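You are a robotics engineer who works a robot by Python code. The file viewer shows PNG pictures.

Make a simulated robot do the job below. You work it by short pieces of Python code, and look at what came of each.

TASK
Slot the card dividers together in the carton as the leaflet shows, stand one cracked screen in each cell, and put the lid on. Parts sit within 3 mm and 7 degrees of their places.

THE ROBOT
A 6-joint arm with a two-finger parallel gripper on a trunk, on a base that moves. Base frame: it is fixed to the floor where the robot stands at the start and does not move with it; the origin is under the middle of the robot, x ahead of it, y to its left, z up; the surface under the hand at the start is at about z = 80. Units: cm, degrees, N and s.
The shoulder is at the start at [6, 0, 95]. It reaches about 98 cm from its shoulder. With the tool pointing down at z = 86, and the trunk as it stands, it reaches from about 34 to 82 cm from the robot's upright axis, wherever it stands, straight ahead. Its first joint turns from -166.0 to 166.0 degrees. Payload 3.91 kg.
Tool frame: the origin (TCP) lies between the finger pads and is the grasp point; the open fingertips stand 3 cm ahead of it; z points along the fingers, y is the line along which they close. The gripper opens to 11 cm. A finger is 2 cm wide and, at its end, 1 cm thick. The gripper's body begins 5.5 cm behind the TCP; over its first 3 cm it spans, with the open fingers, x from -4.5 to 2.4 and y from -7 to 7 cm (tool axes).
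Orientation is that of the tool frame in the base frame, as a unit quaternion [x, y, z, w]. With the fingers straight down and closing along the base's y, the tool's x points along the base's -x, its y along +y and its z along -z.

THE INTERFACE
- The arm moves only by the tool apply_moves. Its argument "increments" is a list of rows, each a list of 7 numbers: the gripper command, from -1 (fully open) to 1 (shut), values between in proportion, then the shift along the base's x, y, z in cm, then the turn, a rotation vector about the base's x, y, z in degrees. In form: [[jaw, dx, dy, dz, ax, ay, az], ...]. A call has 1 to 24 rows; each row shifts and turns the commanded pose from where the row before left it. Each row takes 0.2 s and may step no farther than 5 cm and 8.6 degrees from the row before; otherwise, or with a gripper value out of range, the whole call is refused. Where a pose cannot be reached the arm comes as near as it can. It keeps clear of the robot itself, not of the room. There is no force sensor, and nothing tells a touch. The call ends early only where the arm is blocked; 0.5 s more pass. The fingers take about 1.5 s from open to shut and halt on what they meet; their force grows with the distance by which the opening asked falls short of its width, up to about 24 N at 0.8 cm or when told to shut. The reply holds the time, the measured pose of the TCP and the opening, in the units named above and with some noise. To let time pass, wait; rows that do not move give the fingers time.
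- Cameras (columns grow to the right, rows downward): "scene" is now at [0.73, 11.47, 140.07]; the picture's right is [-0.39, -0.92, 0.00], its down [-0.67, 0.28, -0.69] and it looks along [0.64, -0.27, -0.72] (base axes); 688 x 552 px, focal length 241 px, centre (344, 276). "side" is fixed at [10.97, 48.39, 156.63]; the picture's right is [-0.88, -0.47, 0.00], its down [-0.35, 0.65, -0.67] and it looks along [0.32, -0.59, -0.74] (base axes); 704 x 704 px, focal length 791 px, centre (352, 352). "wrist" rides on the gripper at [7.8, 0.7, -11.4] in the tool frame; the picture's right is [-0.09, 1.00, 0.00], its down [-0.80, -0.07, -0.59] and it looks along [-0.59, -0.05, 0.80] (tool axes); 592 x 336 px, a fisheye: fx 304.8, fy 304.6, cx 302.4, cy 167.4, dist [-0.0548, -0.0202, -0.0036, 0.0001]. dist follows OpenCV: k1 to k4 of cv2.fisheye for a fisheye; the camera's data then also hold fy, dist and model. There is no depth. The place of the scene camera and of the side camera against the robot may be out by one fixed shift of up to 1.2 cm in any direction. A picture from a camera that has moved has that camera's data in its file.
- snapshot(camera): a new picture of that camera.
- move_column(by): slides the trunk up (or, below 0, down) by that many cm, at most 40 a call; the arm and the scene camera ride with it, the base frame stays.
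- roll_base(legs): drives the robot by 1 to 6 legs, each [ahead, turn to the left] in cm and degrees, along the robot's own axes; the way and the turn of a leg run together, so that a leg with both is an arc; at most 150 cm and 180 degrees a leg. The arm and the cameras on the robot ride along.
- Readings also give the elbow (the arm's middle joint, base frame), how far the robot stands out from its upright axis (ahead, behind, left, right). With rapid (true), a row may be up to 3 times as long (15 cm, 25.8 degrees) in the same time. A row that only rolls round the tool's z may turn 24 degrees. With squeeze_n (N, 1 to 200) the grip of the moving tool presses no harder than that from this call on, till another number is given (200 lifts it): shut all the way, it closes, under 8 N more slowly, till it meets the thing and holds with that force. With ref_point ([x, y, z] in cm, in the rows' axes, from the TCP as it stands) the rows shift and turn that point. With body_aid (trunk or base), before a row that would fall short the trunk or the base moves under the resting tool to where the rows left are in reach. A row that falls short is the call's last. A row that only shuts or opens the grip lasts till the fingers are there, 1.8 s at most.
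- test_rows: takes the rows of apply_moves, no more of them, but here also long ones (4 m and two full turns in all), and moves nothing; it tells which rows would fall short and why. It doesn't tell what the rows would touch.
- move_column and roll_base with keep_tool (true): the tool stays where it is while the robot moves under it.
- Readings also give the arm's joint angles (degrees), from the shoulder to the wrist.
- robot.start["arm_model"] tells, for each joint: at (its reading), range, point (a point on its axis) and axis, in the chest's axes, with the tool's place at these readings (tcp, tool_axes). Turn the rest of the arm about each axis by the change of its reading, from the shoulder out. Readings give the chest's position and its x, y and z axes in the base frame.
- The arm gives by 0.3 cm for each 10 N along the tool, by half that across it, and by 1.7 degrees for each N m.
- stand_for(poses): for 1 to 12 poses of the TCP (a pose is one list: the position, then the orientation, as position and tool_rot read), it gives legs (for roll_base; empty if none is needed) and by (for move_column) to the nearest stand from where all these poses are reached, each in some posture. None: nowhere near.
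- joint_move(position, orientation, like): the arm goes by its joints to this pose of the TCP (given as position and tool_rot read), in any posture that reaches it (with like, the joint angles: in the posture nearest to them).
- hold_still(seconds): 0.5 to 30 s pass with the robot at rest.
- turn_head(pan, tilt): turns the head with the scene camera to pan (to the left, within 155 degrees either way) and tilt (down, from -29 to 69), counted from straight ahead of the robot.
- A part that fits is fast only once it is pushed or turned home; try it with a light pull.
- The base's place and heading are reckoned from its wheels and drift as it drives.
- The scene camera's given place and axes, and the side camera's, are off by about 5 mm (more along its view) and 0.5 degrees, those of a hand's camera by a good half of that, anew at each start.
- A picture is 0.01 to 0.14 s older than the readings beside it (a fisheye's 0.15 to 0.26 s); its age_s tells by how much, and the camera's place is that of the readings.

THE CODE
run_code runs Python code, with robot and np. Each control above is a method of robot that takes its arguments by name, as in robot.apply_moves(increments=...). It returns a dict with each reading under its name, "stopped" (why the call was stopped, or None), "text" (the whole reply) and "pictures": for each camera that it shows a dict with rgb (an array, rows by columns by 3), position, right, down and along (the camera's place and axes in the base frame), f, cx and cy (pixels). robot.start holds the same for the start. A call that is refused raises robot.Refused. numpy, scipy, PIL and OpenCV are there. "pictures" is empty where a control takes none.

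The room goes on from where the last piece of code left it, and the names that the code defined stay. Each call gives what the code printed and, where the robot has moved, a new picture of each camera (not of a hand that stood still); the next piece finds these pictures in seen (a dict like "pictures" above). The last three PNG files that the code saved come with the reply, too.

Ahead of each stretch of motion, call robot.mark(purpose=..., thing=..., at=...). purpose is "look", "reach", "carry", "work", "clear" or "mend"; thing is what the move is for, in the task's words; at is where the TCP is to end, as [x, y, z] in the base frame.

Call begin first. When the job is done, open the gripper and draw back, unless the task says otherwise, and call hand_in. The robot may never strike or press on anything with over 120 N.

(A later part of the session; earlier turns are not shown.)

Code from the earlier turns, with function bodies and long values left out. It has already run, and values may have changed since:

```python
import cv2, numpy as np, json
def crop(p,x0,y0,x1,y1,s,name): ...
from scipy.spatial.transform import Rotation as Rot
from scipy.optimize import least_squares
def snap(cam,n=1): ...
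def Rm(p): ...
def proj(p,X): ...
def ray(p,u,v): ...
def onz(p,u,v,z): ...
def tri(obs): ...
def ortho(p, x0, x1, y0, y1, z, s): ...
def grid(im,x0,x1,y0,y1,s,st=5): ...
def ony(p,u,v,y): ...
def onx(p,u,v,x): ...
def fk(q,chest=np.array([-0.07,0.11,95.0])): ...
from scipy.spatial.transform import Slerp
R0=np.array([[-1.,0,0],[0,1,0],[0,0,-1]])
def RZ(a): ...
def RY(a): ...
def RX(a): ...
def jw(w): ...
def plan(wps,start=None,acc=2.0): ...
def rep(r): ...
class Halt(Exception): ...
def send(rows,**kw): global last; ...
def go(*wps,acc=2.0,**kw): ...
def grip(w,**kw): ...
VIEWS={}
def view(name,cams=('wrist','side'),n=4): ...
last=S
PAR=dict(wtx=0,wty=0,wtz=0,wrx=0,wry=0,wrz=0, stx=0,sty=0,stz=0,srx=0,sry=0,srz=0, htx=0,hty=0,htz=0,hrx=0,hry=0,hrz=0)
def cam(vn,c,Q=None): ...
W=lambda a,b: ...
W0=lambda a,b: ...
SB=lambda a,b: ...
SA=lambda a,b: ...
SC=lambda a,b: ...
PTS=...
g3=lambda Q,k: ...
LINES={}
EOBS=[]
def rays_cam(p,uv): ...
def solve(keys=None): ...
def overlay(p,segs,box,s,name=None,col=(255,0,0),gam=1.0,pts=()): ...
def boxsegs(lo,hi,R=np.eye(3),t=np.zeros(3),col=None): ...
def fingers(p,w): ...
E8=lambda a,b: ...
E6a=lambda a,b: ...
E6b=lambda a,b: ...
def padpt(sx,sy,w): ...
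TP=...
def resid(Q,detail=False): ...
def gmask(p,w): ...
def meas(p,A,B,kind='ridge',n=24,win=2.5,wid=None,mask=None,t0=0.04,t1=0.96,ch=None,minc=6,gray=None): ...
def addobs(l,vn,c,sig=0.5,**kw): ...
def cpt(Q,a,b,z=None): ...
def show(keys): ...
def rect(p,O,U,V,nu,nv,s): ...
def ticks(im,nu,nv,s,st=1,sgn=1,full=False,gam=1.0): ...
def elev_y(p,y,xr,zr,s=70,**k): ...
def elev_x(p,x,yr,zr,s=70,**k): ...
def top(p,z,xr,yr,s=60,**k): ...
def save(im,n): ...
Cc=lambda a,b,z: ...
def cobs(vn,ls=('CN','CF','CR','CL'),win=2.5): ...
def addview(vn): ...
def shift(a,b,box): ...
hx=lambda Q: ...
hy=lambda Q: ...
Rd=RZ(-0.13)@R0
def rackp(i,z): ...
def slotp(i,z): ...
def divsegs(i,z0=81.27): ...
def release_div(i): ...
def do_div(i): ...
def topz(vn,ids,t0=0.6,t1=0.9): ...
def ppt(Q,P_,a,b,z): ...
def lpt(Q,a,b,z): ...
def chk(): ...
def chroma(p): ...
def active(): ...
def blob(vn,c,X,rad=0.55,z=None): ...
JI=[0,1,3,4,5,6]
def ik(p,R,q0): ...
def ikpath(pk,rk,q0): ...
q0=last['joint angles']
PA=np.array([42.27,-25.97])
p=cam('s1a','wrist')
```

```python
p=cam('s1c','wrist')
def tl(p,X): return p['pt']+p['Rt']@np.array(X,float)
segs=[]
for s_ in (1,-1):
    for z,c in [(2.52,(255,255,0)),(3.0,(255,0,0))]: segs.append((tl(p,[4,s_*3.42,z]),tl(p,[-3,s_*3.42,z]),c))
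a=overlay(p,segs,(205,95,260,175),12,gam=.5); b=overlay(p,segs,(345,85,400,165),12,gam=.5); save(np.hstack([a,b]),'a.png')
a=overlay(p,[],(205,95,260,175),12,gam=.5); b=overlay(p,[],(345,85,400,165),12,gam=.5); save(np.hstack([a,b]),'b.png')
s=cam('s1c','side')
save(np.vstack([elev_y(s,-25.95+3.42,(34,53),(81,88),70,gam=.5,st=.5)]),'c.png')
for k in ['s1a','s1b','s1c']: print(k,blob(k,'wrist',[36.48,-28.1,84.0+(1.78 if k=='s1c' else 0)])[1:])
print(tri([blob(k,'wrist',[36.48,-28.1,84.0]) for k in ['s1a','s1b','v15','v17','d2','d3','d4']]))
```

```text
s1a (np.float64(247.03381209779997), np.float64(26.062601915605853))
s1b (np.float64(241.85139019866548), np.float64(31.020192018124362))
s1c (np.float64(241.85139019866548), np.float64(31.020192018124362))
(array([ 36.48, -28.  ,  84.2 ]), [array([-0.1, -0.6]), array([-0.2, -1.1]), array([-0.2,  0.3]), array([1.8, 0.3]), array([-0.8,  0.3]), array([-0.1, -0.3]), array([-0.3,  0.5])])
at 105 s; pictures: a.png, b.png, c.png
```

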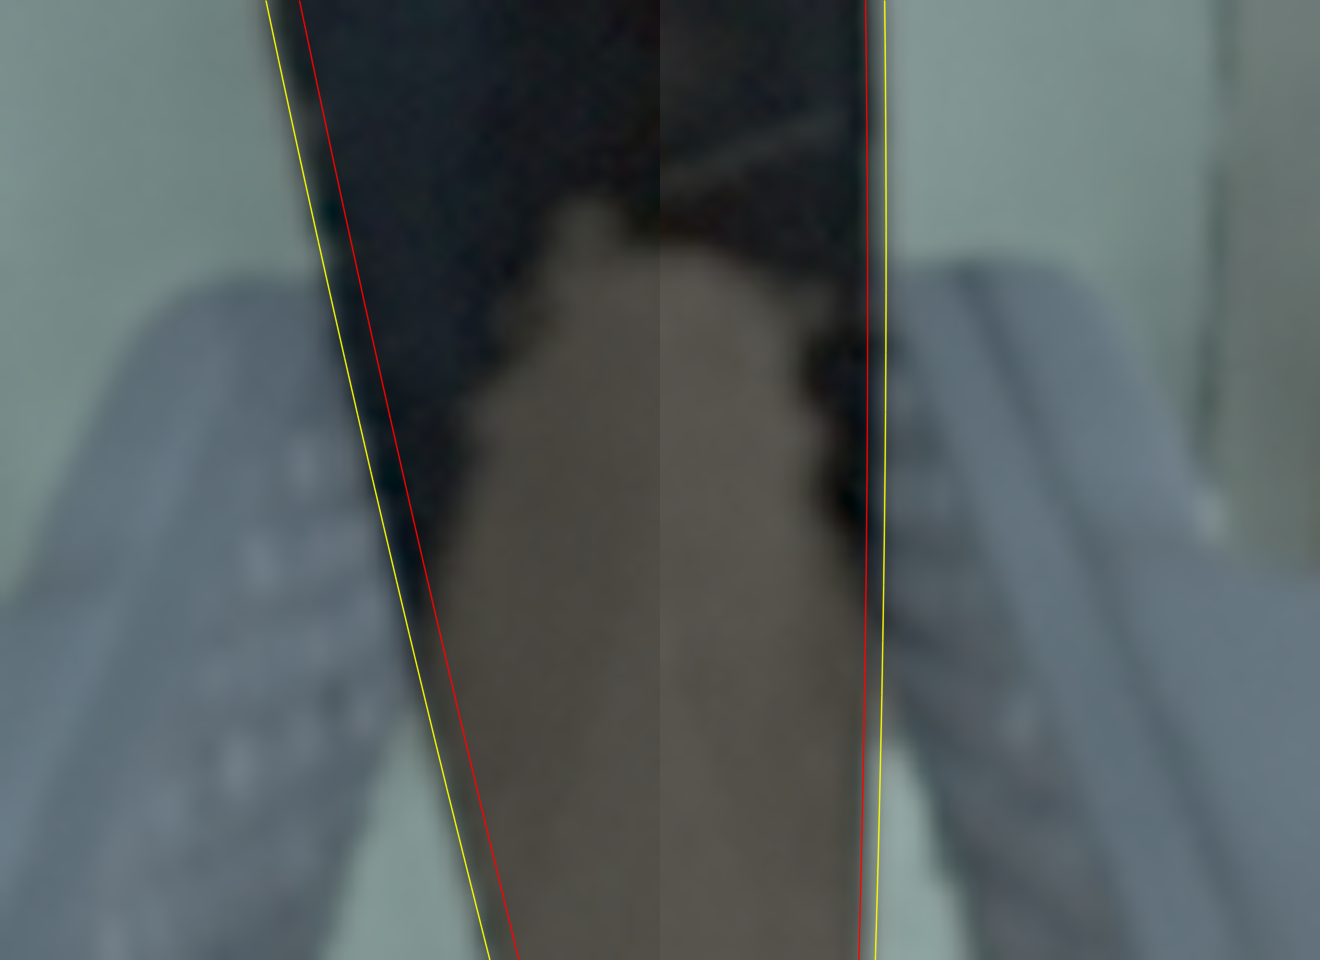

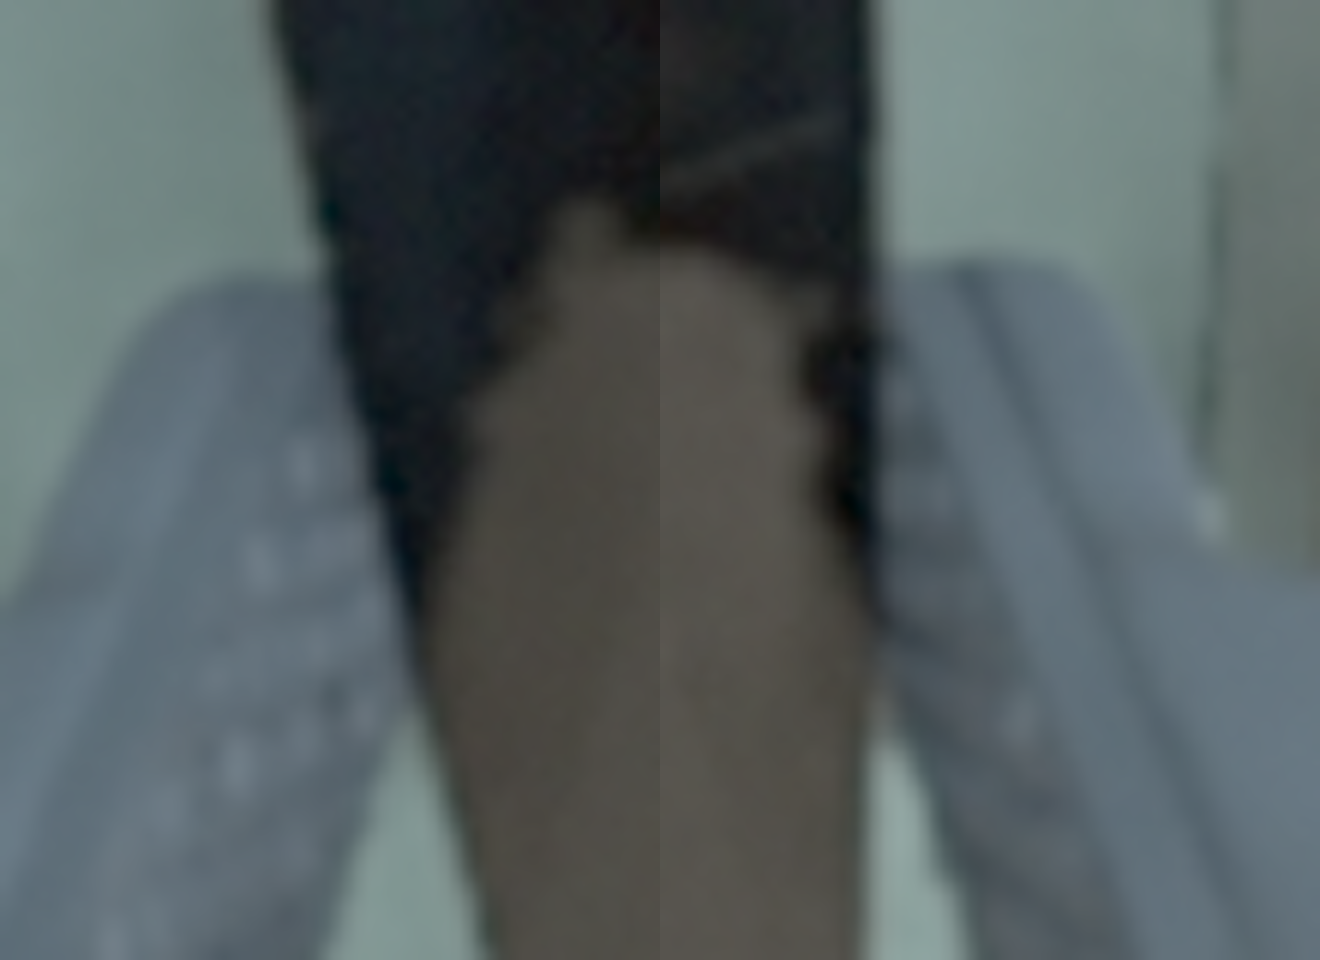

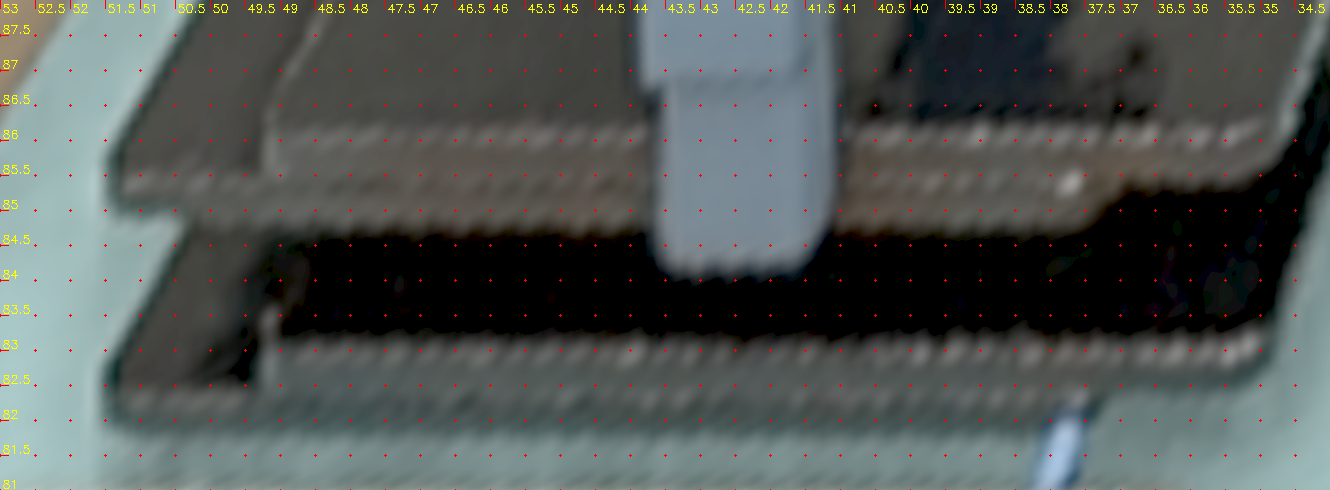

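```python
robot.mark(purpose='mend',thing='cracked screen 1: two came up, set back and grip higher',at=[42.27,-25.95,86.85])
go(dict(p=[42.27,-25.95,86.5],v=0.8))
grip(7.4)
go(dict(p=[42.27,-25.95,86.85],v=0.6))
grip(0,squeeze_n=16)
v=view('s1d'); addview('s1d')
robot.mark(purpose='carry',thing='cracked screen 1: to the lid edge for a regrip',at=[57.6,-32,91.4])
go(dict(p=[42.27,-25.95,88.6],v=0.9))
v=view('s1e'); addview('s1e')
save(np.vstack([elev_y(cam(k,'side'),-25.95+3.42,(34,53),(81,87.5),70,gam=.5,st=.5) for k in ('s1d','s1e')]),'c.png')
```

```text
t 106.4 pos [42.07, -25.87, 86.53] err [-0.2   0.08  0.03] rot err [-0.11 -0.11  0.13] w 6.75 q [35.6, 19.0, 0.0, 118.3, -0.1, 42.6, -35.4] chz 95.01  
t 106.9 pos [42.09, -25.87, 86.5] err [-0.18  0.08  0.  ] rot err [0.   0.   0.13] w 7.42 q [35.6, 19.1, 0.0, 118.2, -0.1, 42.7, -35.4] chz 95.01  
t 107.5 pos [42.2, -25.93, 86.77] err [-0.07  0.02 -0.08] rot err [-0.11  0.    0.13] w 7.42 q [35.6, 18.7, 0.0, 118.1, -0.1, 43.2, -35.4] chz 95.0  
t 108.5 pos [42.22, -25.94, 86.78] err [-0.05  0.01 -0.07] rot err [-0.11  0.    0.13] w 6.72 q [35.6, 18.6, 0.0, 118.2, -0.1, 43.1, -35.4] chz 95.0  
t 109.3 pos [42.08, -25.88, 88.71] err [-0.19  0.07  0.11] rot err [-0.11 -0.11  0.13] w 6.72 q [35.6, 16.9, 0.0, 117.2, -0.1, 45.8, -35.4] chz 95.01
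at 109 s; pictures: scene, wrist, side, c.png
```

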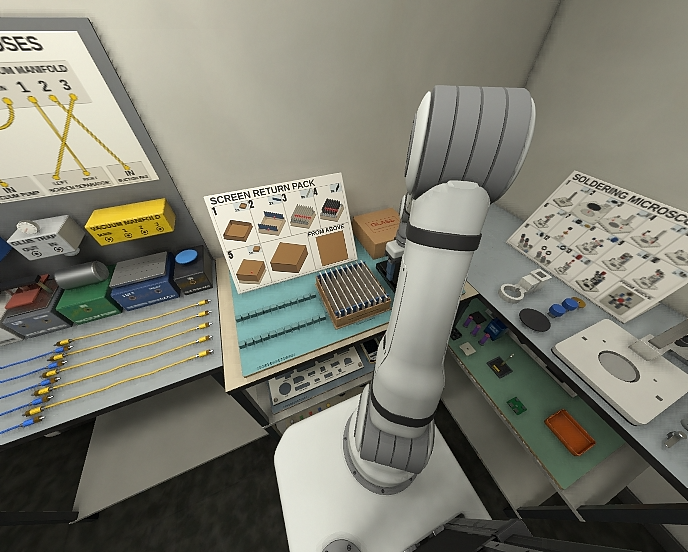

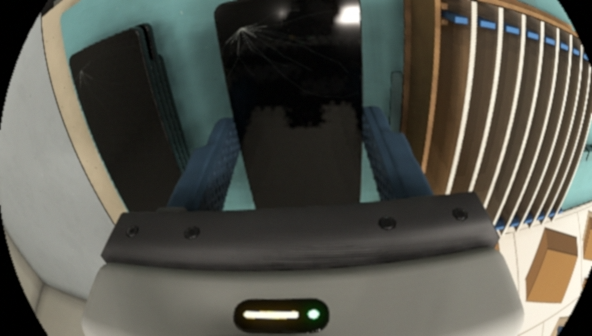

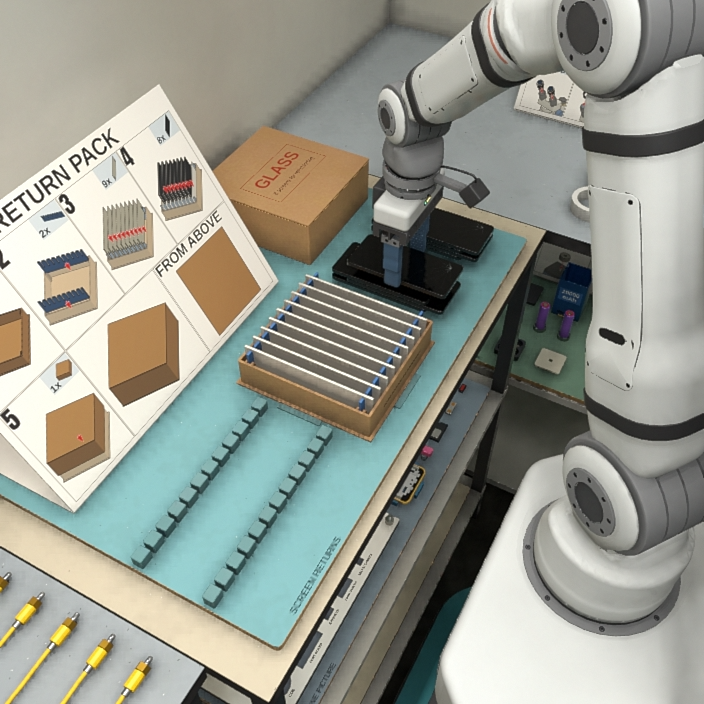

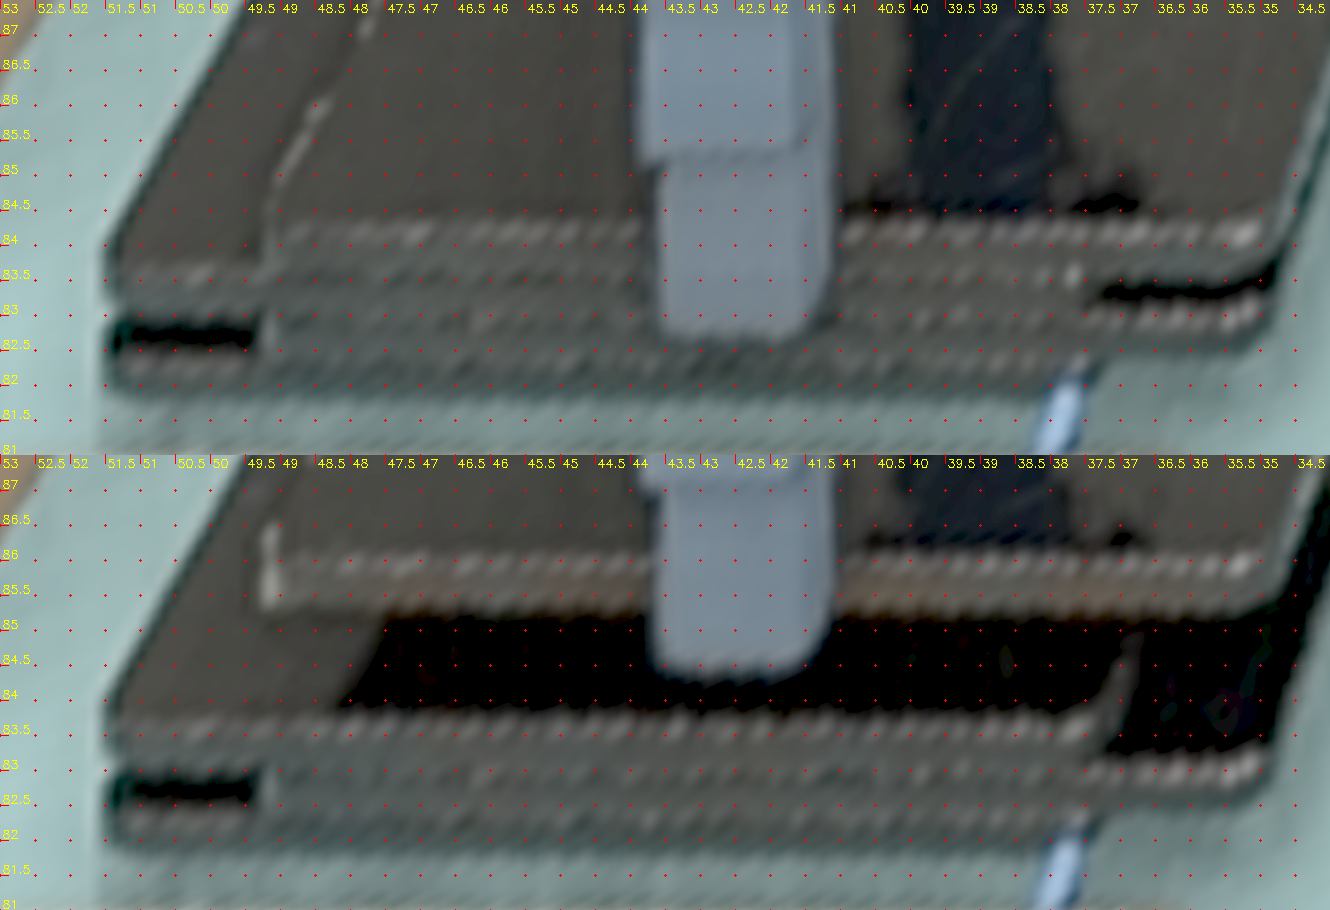

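```python
Ra=RZ(-90)@R0
RG=np.array([57.85,-31.95])
go(dict(p=[42.27,-25.95,93.6],r=2.0,v=3),dict(p=[RG[0],RG[1],93.6],R=Ra,r=1.2),dict(p=[RG[0],RG[1],92.2],v=1.2))
v=view('s1f'); addview('s1f')
p=cam('s1f','wrist'); s=cam('s1f','side')
ls=['LtN','LtL','LtR','LtF','LbN','LvNL']
scr=boxsegs([-7.2,-3.4,2.61],[7.2,3.4,3.25],p['Rt'],p['pt'],(255,255,0))
overlay(p,[LINES[l](PAR) for l in ls]+scr,(0,0,592,230),2.5,'a.png',gam=.7)
overlay(s,[LINES[l](PAR) for l in ls]+scr,(240,120,410,280),7,'b.png',gam=.7)
```

```text
t 112.7 pos [57.72, -31.86, 92.19] err [-0.13  0.09 -0.01] rot err [-0.08 -0.08  0.16] w 6.72 q [31.6, 34.7, 0.0, 81.6, -0.1, 63.6, 58.2] chz 95.0
at 113 s; pictures: scene, wrist, side, a.png, b.png
```

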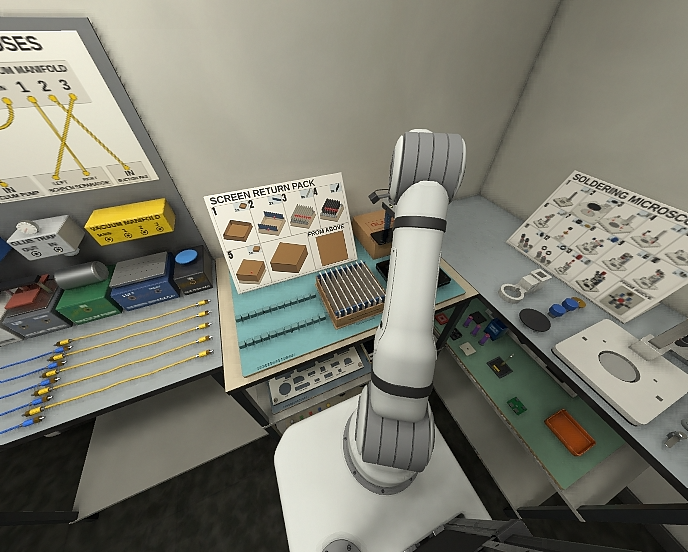

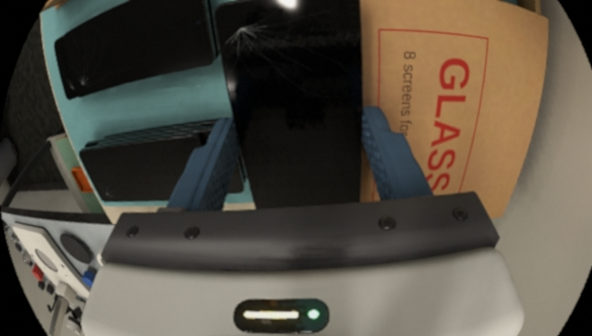

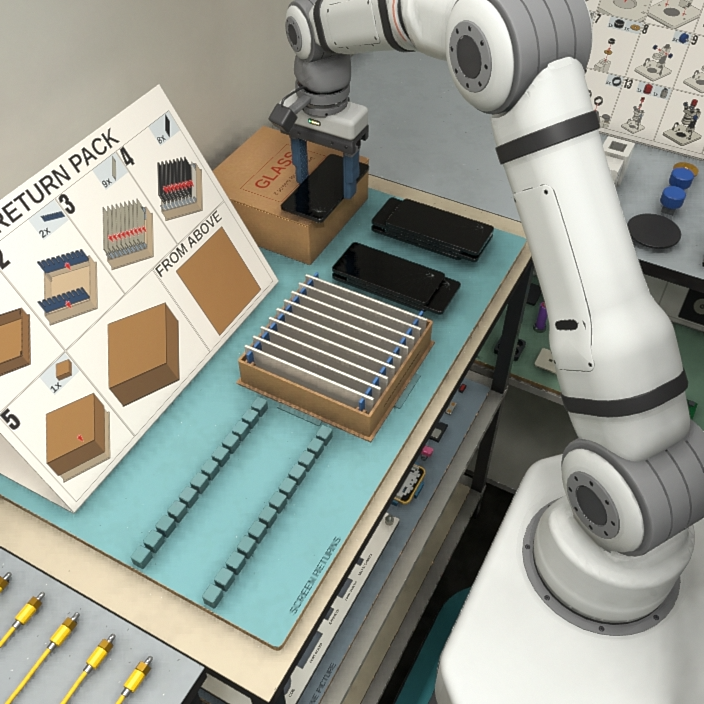

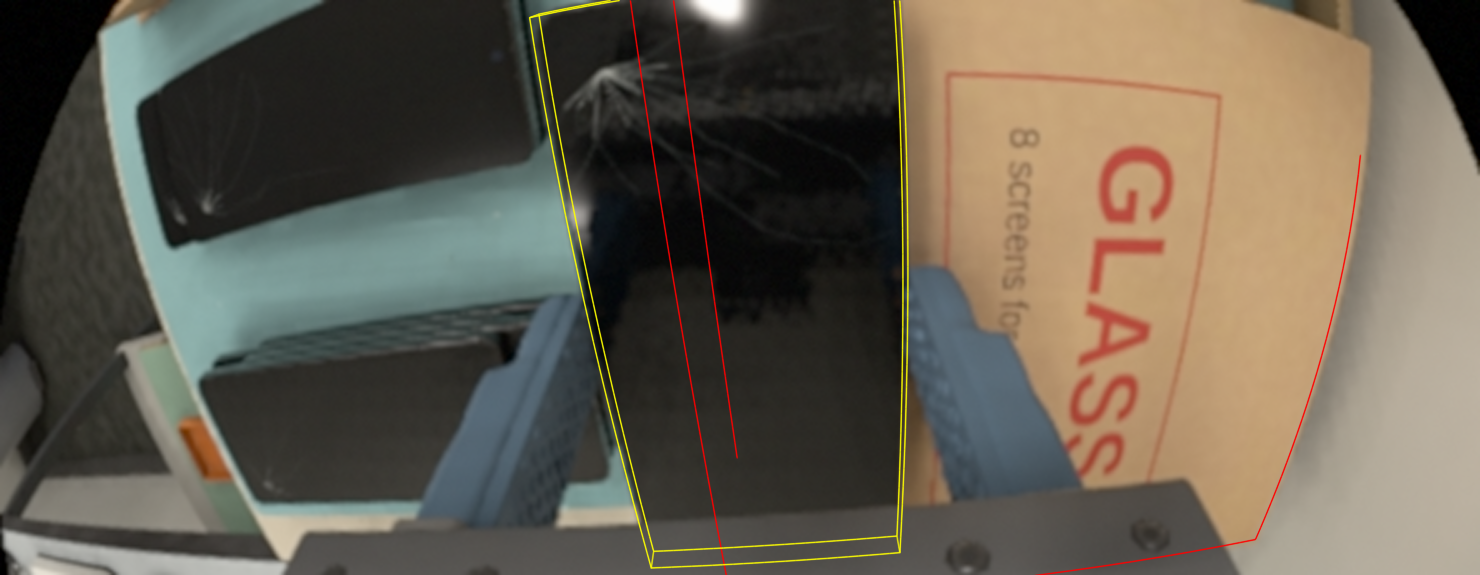

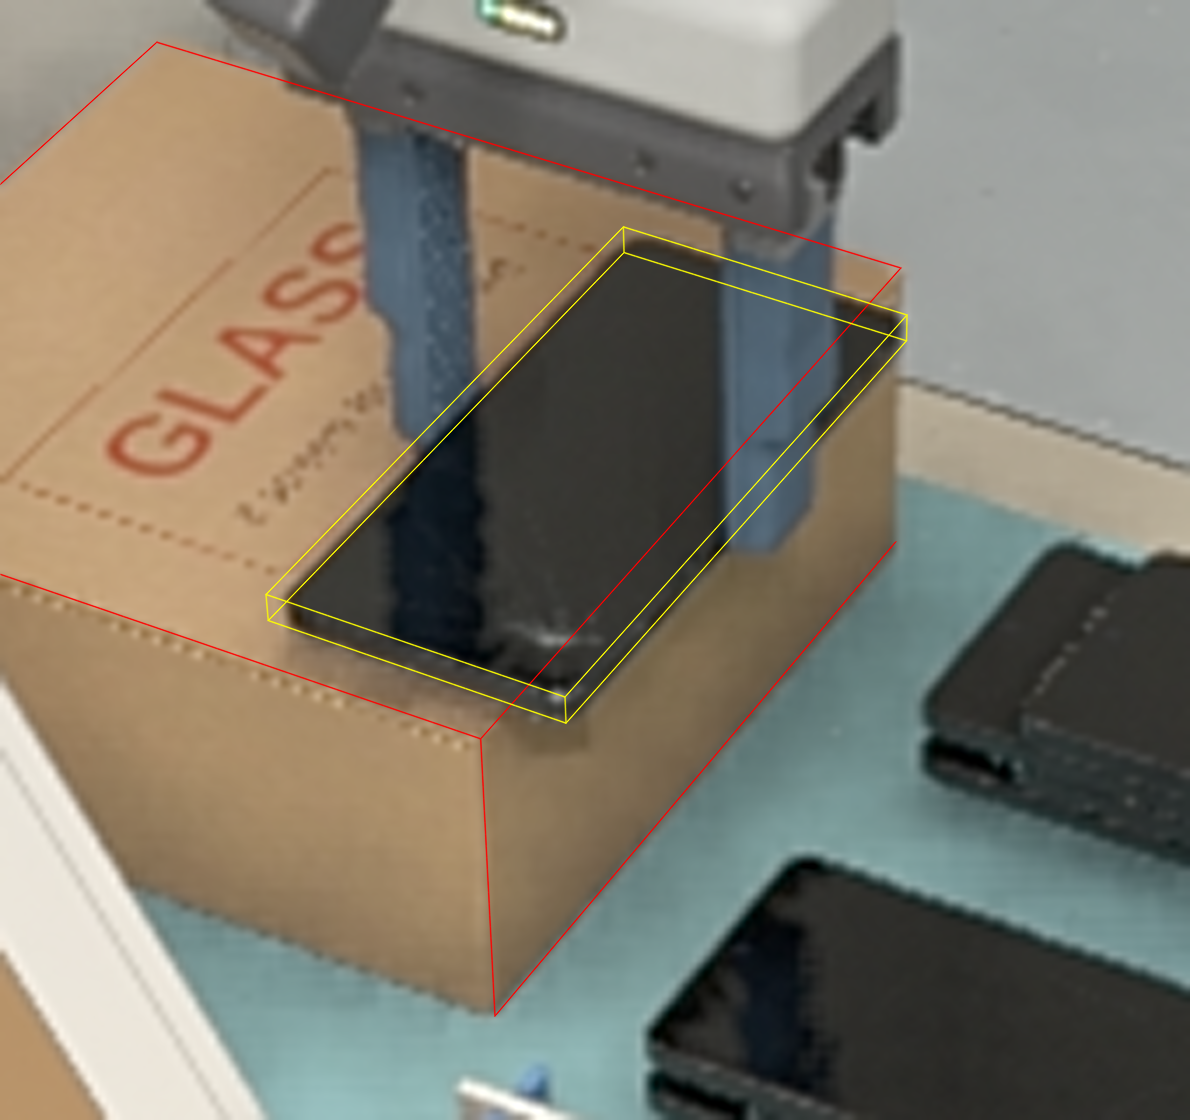

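```python
C45=lambda a,b:(200+a/4.5-.5,110+b/4.5-.5)
PTS['labNL']=[('s1f','wrist',W(948,73)),('v0','side',C45(365,413))]
PTS['labFL']=[('s1f','wrist',W(1220,96)),('v0','side',C45(180,353))]
for k in ['labNL','labFL']:
    X,e=tri([(cam(a,b),*uv) for a,b,uv in PTS[k]]); print(k,X,e)
    for i,c_ in enumerate('xyz'): PAR[k+c_]=X[i]
def scw(s_,k): return lambda Q:np.array([Q['sx'],s_*Q[k],Q['sz']])
for vn,(ox,oy),L_ in [('s1f',(240,120),[(1,'sy1',412,93),(-1,'sy1',645,161),(-1,'sy2',743,189)]),('v6',(210,230),[(1,'sy1',279,254),(-1,'sy1',535,347),(-1,'sy2',643,385)]),('v12',(340,260),[(-1,'sy1',487,259),(-1,'sy2',610,303)])]:
    for s_,k,a,b in L_: TP.append((vn,'side',scw(s_,k),(ox+a/7-.5,oy+b/7-.5),0.5))
print(addobs('LtF','s1f','wrist',kind='0',win=2.5,sig=1,n=14,gray=chroma(cam('s1f','wrist')),minc=3))
print({k:v for k,v in resid(PAR,True).items() if k[0]=='TP' and k[1]>=12})
FIX=('SL','SW','STh','Soff','Ax','Ay','Aa','Bx','By','Ba')
sg=solve([k for k in active() if k not in FIX])
show(['Lx','Ly','La','LLx','LLy','Lz','Mz']); show(['Cx','Cy','Ca','CLx','CLy','Cz','dz','Fz'])
for k in ['wt','wr','st','sr','labNL','labFL','s1f_t','s1f_r']: print(k,g3(PAR,k),g3(sg,k))
print({k:v for k,v in resid(PAR,True).items() if k[0]=='TP' and k[1]>=12})
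# is the reading's wander real? pile B crack seen from two visits of the same spot
for k in ['s1a','s1b','s1c','s1d','s1e']:
    b=blob(k,'wrist',[36.5,-40.1,84.25]); print(k,onz(*b,84.25),np.array(VIEWS[k]['rd']['position'])-VIEWS[k]['cmd']['p'])
```

```text
labNL [ 62.32 -26.95  88.28] [array([-1.6,  0.8]), array([-0.7, -0. ])]
labFL [ 69.26 -26.97  88.2 ] [array([-1.1, -0.1]), array([-0.4, -0.3])]
(14, None)
{('TP', 12): array([-0.56, -1.24]), ('TP', 13): array([-0.21, -0.68]), ('TP', 14): array([-0.09, -0.36]), ('TP', 15): array([ 0.46, -0.79]), ('TP', 16): array([1.23, 0.03]), ('TP', 17): array([1.51, 0.54]), ('TP', 18): array([ 0.32, -0.18]), ('TP', 19): array([0.99, 0.18])}
{'Lx': (65.686, 0.07), 'Ly': (-33.321, 0.08), 'La': (0.285, 0.14), 'LLx': (18.912, 0.07), 'LLy': (18.071, 0.07), 'Lz': (88.204, 0.09), 'Mz': (80.979, 0.1)}
{'Cx': (43.713, 0.03), 'Cy': (-9.798, 0.03), 'Ca': (-0.114, 0.09), 'CLx': (17.903, 0.03), 'CLy': (17.121, 0.03), 'Cz': (85.132, 0.08), 'dz': (86.343, 0.08), 'Fz': (81.227, 0.08)}
wt [ 0.05  0.31 -0.02] [0.03 0.01 0.07]
wr [0.21 0.15 0.15] [0.04 0.06 0.07]
st [-0.68 -0.04  0.47] [0.16 0.11 0.17]
sr [ 0.02 -0.01  0.13] [0.09 0.09 0.07]
labNL [ 62.28 -26.89  88.34] [0.09 0.09 0.2 ]
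labFL [ 69.22 -26.95  88.2 ] [0.16 0.1  0.22]
s1f_t [-0.07  0.   -0.05] [0.06 0.05 0.05]
s1f_r [-0.05 -0.01  0.05] [0.11 0.09 0.11]
{('TP', 12): array([-0.05, -0.58]), ('TP', 13): array([-0.09, -0.15]), ('TP', 14): array([-0.16,  0.1 ]), ('TP', 15): array([ 0.01, -0.62]), ('TP', 16): array([ 0.32, -0.01]), ('TP', 17): array([0.39, 0.4 ]), ('TP', 18): array([-0.34, -0.15]), ('TP', 19): array([0.08, 0.13])}
s1a [ 36.56 -40.06  84.25] [-0.03  0.06  0.13]
s1b [ 36.59 -40.09  84.25] [ 0.14  0.   -0.06]
s1c [ 36.69 -40.04  84.25] [-0.1   0.02  0.03]
s1d [ 36.59 -40.11  84.25] [-0.05  0.01 -0.07]
s1e [ 36.64 -40.36  84.25] [-0.19  0.07  0.11]
at 113 s; pictures: none, as the robot has not moved
```

```python
go(dict(p=[RG[0],RG[1],91.42],v=0.6))
v=view('s1g'); addview('s1g')
def bpts(lo,hi,st=0.5):
    ax=[np.linspace(a,b,max(2,int(np.ceil((b-a)/st))+1)) for a,b in zip(lo,hi)]
    G=np.array(np.meshgrid(*ax)).reshape(3,-1).T
    return G[np.any(np.isclose(G,lo)|np.isclose(G,hi),axis=1)]
def hand(w):
    d={}
    f=[]
    for s_ in (1,-1): f+= [bpts([-1,w/2,0],[1,w/2+1.1,3],.3)*[1,s_,1],bpts([-1.1,w/2,-5.5],[1.1,w/2+1.55,0])*[1,s_,1]]
    d['fing']=np.vstack(f)
    d.update(HB); return d
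th=np.linspace(0,2*np.pi,28)
HB={'house':np.vstack([bpts([-2.4,-5.55,-10.5],[2.4,5.55,-5.5]),bpts([-4.5,-3.5,-10.5],[-2.4,3.5,-6])]),
    'wrist':np.array([[r*np.cos(a),r*np.sin(a),z] for z,r in [(-11,4.6),(-13,4.6),(-15,5),(-17,6),(-20.5,7),(-24,6)] for a in th]),
    'cam':bpts([6.5,-1.5,-15.5],[11.5,3,-10],1)}
def sdf(X,lo,hi):
    q=np.maximum(np.array(lo)-X,X-np.array(hi)); return np.linalg.norm(np.maximum(q,0),axis=1)+np.minimum(q.max(1),0)
OB={'lid':([56.2,-42.4,81],[75.15,-24.25,88.27]),'pileA':([35,-29.4,81],[51.7,-22.5,83.65]),'pileB':([35,-41.3,81],[51.7,-34.45,84.3]),
    'carton':([34.6,-18.5,81],[52.8,-1.05,86.65]),'table':([29.2,-120,76],[90,60,81.0])}
def clear(pk,rk,ws,obs,held=None):
    res={}
    for k in range(len(pk)):
        R=rk[k].as_matrix(); H=hand(ws[k])
        if held is not None: H['held']=held
        for hn,X in H.items():
            Y=X@R.T+pk[k]
            for on,(lo,hi) in obs.items():
                d=sdf(Y,lo,hi).min()
                if d<res.get((hn,on),(9,))[0]: res[(hn,on)]=(round(float(d),2),k)
            m=(Y[:,1]>-19.5)
            if m.any():
                d=((58.2+0.54*(Y[m,2]-81.5)-Y[m,0])*0.88).min()
                if d<res.get((hn,'leaf'),(9,))[0]: res[(hn,'leaf')]=(round(float(d),2),k)
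    return {k:v for k,v in res.items() if v[0]<1.6}
AL=6.0; LZ=88.25; SW=6.8; STH=0.64; DEP=1.0
Rb=RY(-(90-AL))@Ra; zb=Rb[:,2]; up=Rb[:,1]
N_=np.array([RG[0]-SW/2,RG[1],LZ]); F_=np.array([RG[0]+SW/2,RG[1],LZ])
tipb=F_+up*STH/2; tipb=tipb+zb*((N_-tipb)@zb+DEP); PB=tipb-3*zb
print('tip',tipb,'tcp',PB,up)
def at_tip(tip,R): return np.array(tip,float)-3*R[:,2]
def swing_wps():
    o=[]
    for th_,tx,tz,w in [(4,RG[0]-.05,89.5,7.7),(25,56.3,90.0,7.7),(50,54.9,89.8,7.7),(70,54.3,89.45,3.4),(84,54.3,tipb[2]+.12,3.4)]:
        R=RY(-th_)@Ra; o.append(dict(p=at_tip([tx,RG[1],tz],R),R=R,w=w,r=5,om=7.5))
    o[-1]['r']=.8; o.append(dict(p=PB,v=1.0))
    return o
st=dict(p=np.array([RG[0],RG[1],91.42]),R=Ra,w=7.7)
rows,e,pk,rk=plan(swing_wps(),start=st); ws=np.r_[7.7,[5.5*(1-r[0]) for r in rows]]
obs=dict(OB,scr=([RG[0]-SW/2,RG[1]-7.2,LZ],[RG[0]+SW/2,RG[1]+7.2,LZ+STH]))
print(len(rows),ws)
print('nominal',clear(pk[1:],rk[1:],ws[1:],obs))
print('early',clear(pk[1:],rk[1:],np.r_[ws[2:],ws[-1]],obs))
print('late',clear(pk[1:],rk[1:],np.r_[ws[0],ws[0],ws[:-3]],obs))
print(robot.test_rows(increments=rows)['text'])
a,b=VIEWS['s1f'],VIEWS['s1g']
print(onz(cam('s1g','wrist'),*blob('s1g','wrist',[36.6,-40.1,84.25])[1:],84.25))
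save(top(cam('s1g','wrist'),88.25,(52,76),(-42,-22),40,gam=.7),'a.png')
save(top(cam('s1f','wrist'),88.25,(52,76),(-42,-22),40,gam=.7),'b.png')
```

```text
t 113.4 pos [57.7, -31.89, 91.53] err [-0.15  0.06  0.11] rot err [-0.08 -0.08  0.32] w 6.72 q [31.6, 35.1, 0.0, 82.0, -0.1, 62.8, 58.2] chz 95.01  
tip [ 55.55 -31.95  89.17] tcp [ 52.57 -31.95  89.48] [0.1  0.   0.99]
14 [7.7 7.7 7.7 7.7 7.7 7.7 7.7 7.7 7.7 3.4 3.4 3.4 3.4 3.4 3.4]
nominal {('fing', 'lid'): (0.8, 0), ('fing', 'scr'): (0.44, 0), ('house', 'pileB'): (0.26, 13), ('house', 'pileA'): (0.9, 13), ('wrist', 'pileB'): (1.47, 13)}
early {('fing', 'lid'): (0.8, 0), ('fing', 'scr'): (0.44, 0), ('house', 'pileB'): (0.26, 13), ('house', 'pileA'): (0.9, 13), ('wrist', 'pileB'): (1.47, 13)}
late {('fing', 'lid'): (0.8, 0), ('fing', 'pileB'): (1.54, 10), ('fing', 'scr'): (0.44, 0), ('house', 'pileB'): (0.26, 13), ('house', 'pileA'): (0.9, 13), ('wrist', 'pileB'): (1.47, 13)}
every row is in reach
[ 36.69 -40.64  84.25]
at 113 s; pictures: scene, wrist, side, a.png, b.png
```

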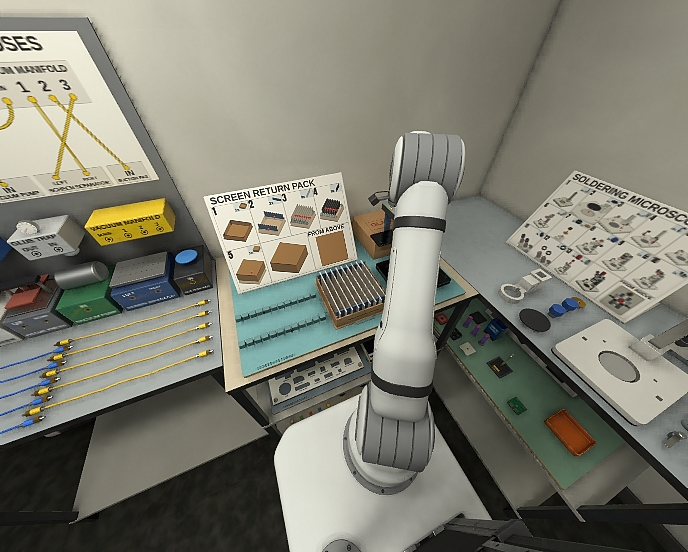

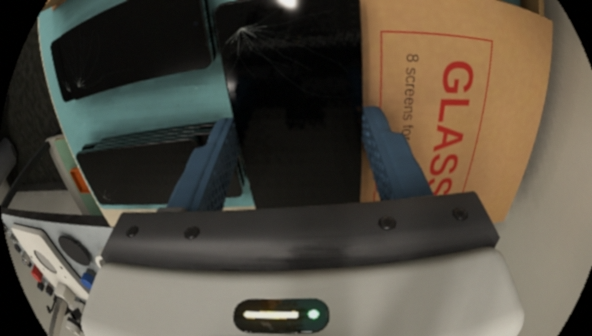

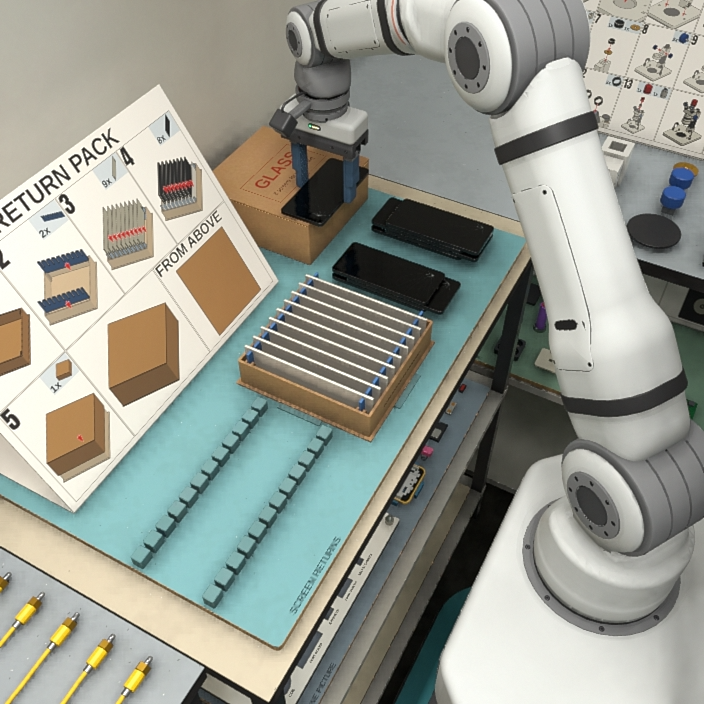

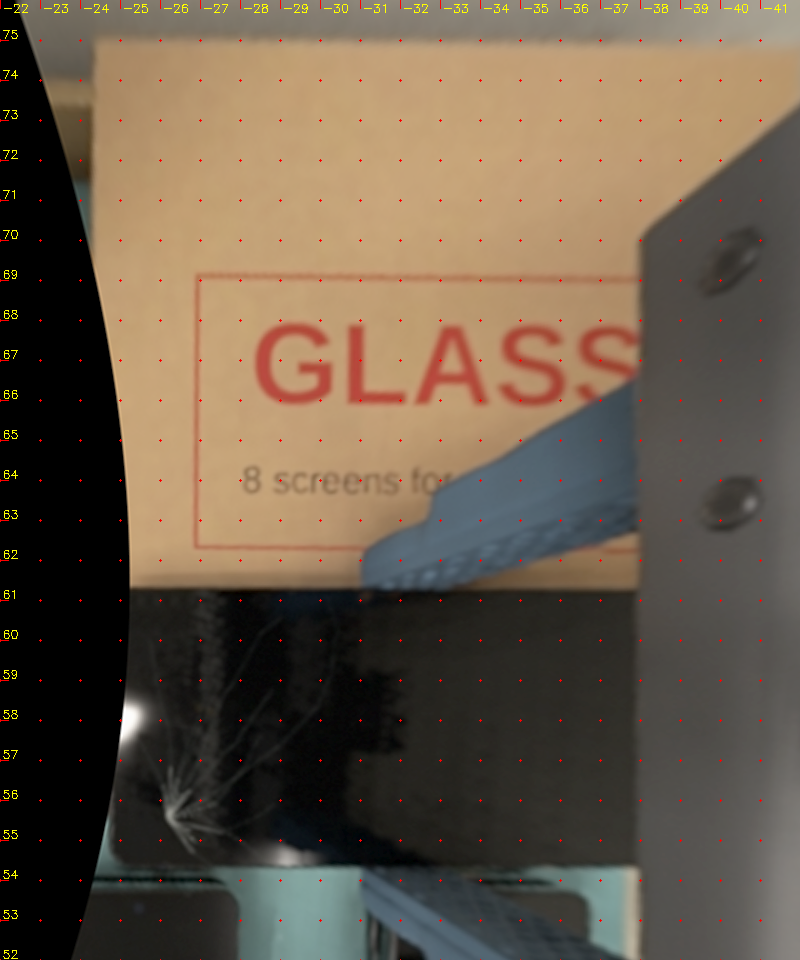

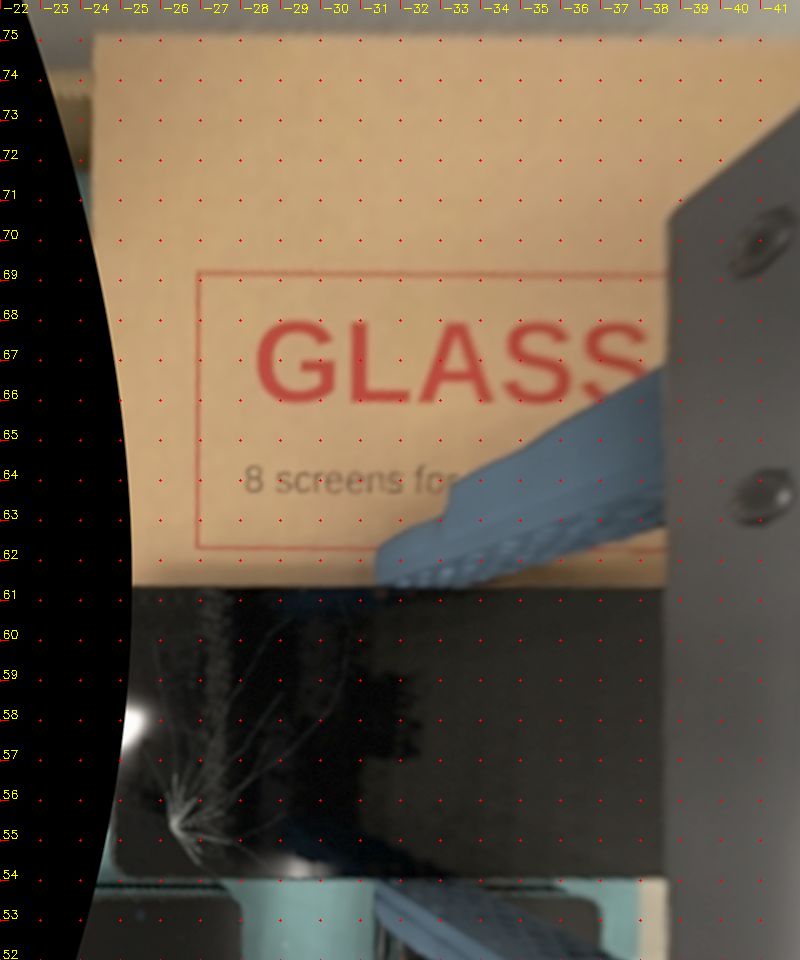

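```python
LZ=88.3
def set_regrip(al):
    global AL,Rb,zb,up,tipb,PB
    AL=al; Rb=RY(-(90-AL))@Ra; zb=Rb[:,2]; up=Rb[:,1]
    N_=np.array([RG[0]-SW/2,RG[1],LZ]); F_=np.array([RG[0]+SW/2,RG[1],LZ])
    tipb=F_+up*STH/2; tipb=tipb+zb*((N_-tipb)@zb+DEP); PB=tipb-3*zb
def swing_wps():
    o=[]
    for th_,tx,tz,w in [(4,RG[0]-.05,89.5,7.7),(25,56.3,90.0,7.7),(50,54.9,89.8,7.7),(70,54.4,89.55,3.5),(90-AL,54.5,tipb[2]+.14,3.5)]:
        R=RY(-th_)@Ra; o.append(dict(p=at_tip([tx,RG[1],tz],R),R=R,w=w,r=5,om=7.5))
    o[-1]['r']=.6; o.append(dict(p=PB,v=1.0))
    return o
set_regrip(7.5)
rows,e,pk,rk=plan(swing_wps(),start=st); ws=np.r_[7.7,[5.5*(1-r[0]) for r in rows]]
print(clear(pk[1:],rk[1:],np.r_[ws[2:],ws[-1]],obs))
grip(7.7)
robot.mark(purpose='reach',thing='cracked screen 1: regrip by its long edge',at=PB.tolist())
go(*swing_wps())
v=view('s1h'); addview('s1h')
p=cam('s1h','wrist'); s=cam('s1h','side')
scr=boxsegs([RG[0]-SW/2,RG[1]-7.2,LZ],[RG[0]+SW/2,RG[1]+7.2,LZ+STH],col=(255,255,0))
overlay(p,scr+[LINES[l](PAR) for l in ['LtN','LvNL','LvNR','LbN']],(150,0,450,220),4.5,'a.png',gam=.7)
overlay(s,scr+fingers(p,3.5)[:24],(260,140,500,330),5,'b.png',gam=.7)
```

```text
{('fing', 'lid'): (0.78, 0), ('fing', 'scr'): (0.44, 0), ('house', 'pileA'): (1.33, 13), ('house', 'pileB'): (0.68, 13)}
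t 114.1 pos [57.91, -31.95, 91.43] err [0.06 0.   0.01] rot err [-0.08 -0.08  0.08] w 7.7 q [31.6, 35.3, 0.0, 82.0, -0.1, 62.7, 58.4] chz 95.0  
t 117.3 pos [52.55, -31.95, 89.8] err [-0.07  0.    0.04] rot err [-0.3  -0.1  -0.27] w 3.48 q [50.4, 33.9, 0.0, 126.8, 126.2, 70.7, -74.7] chz 95.0
at 117 s; pictures: scene, wrist, side, a.png, b.png
```

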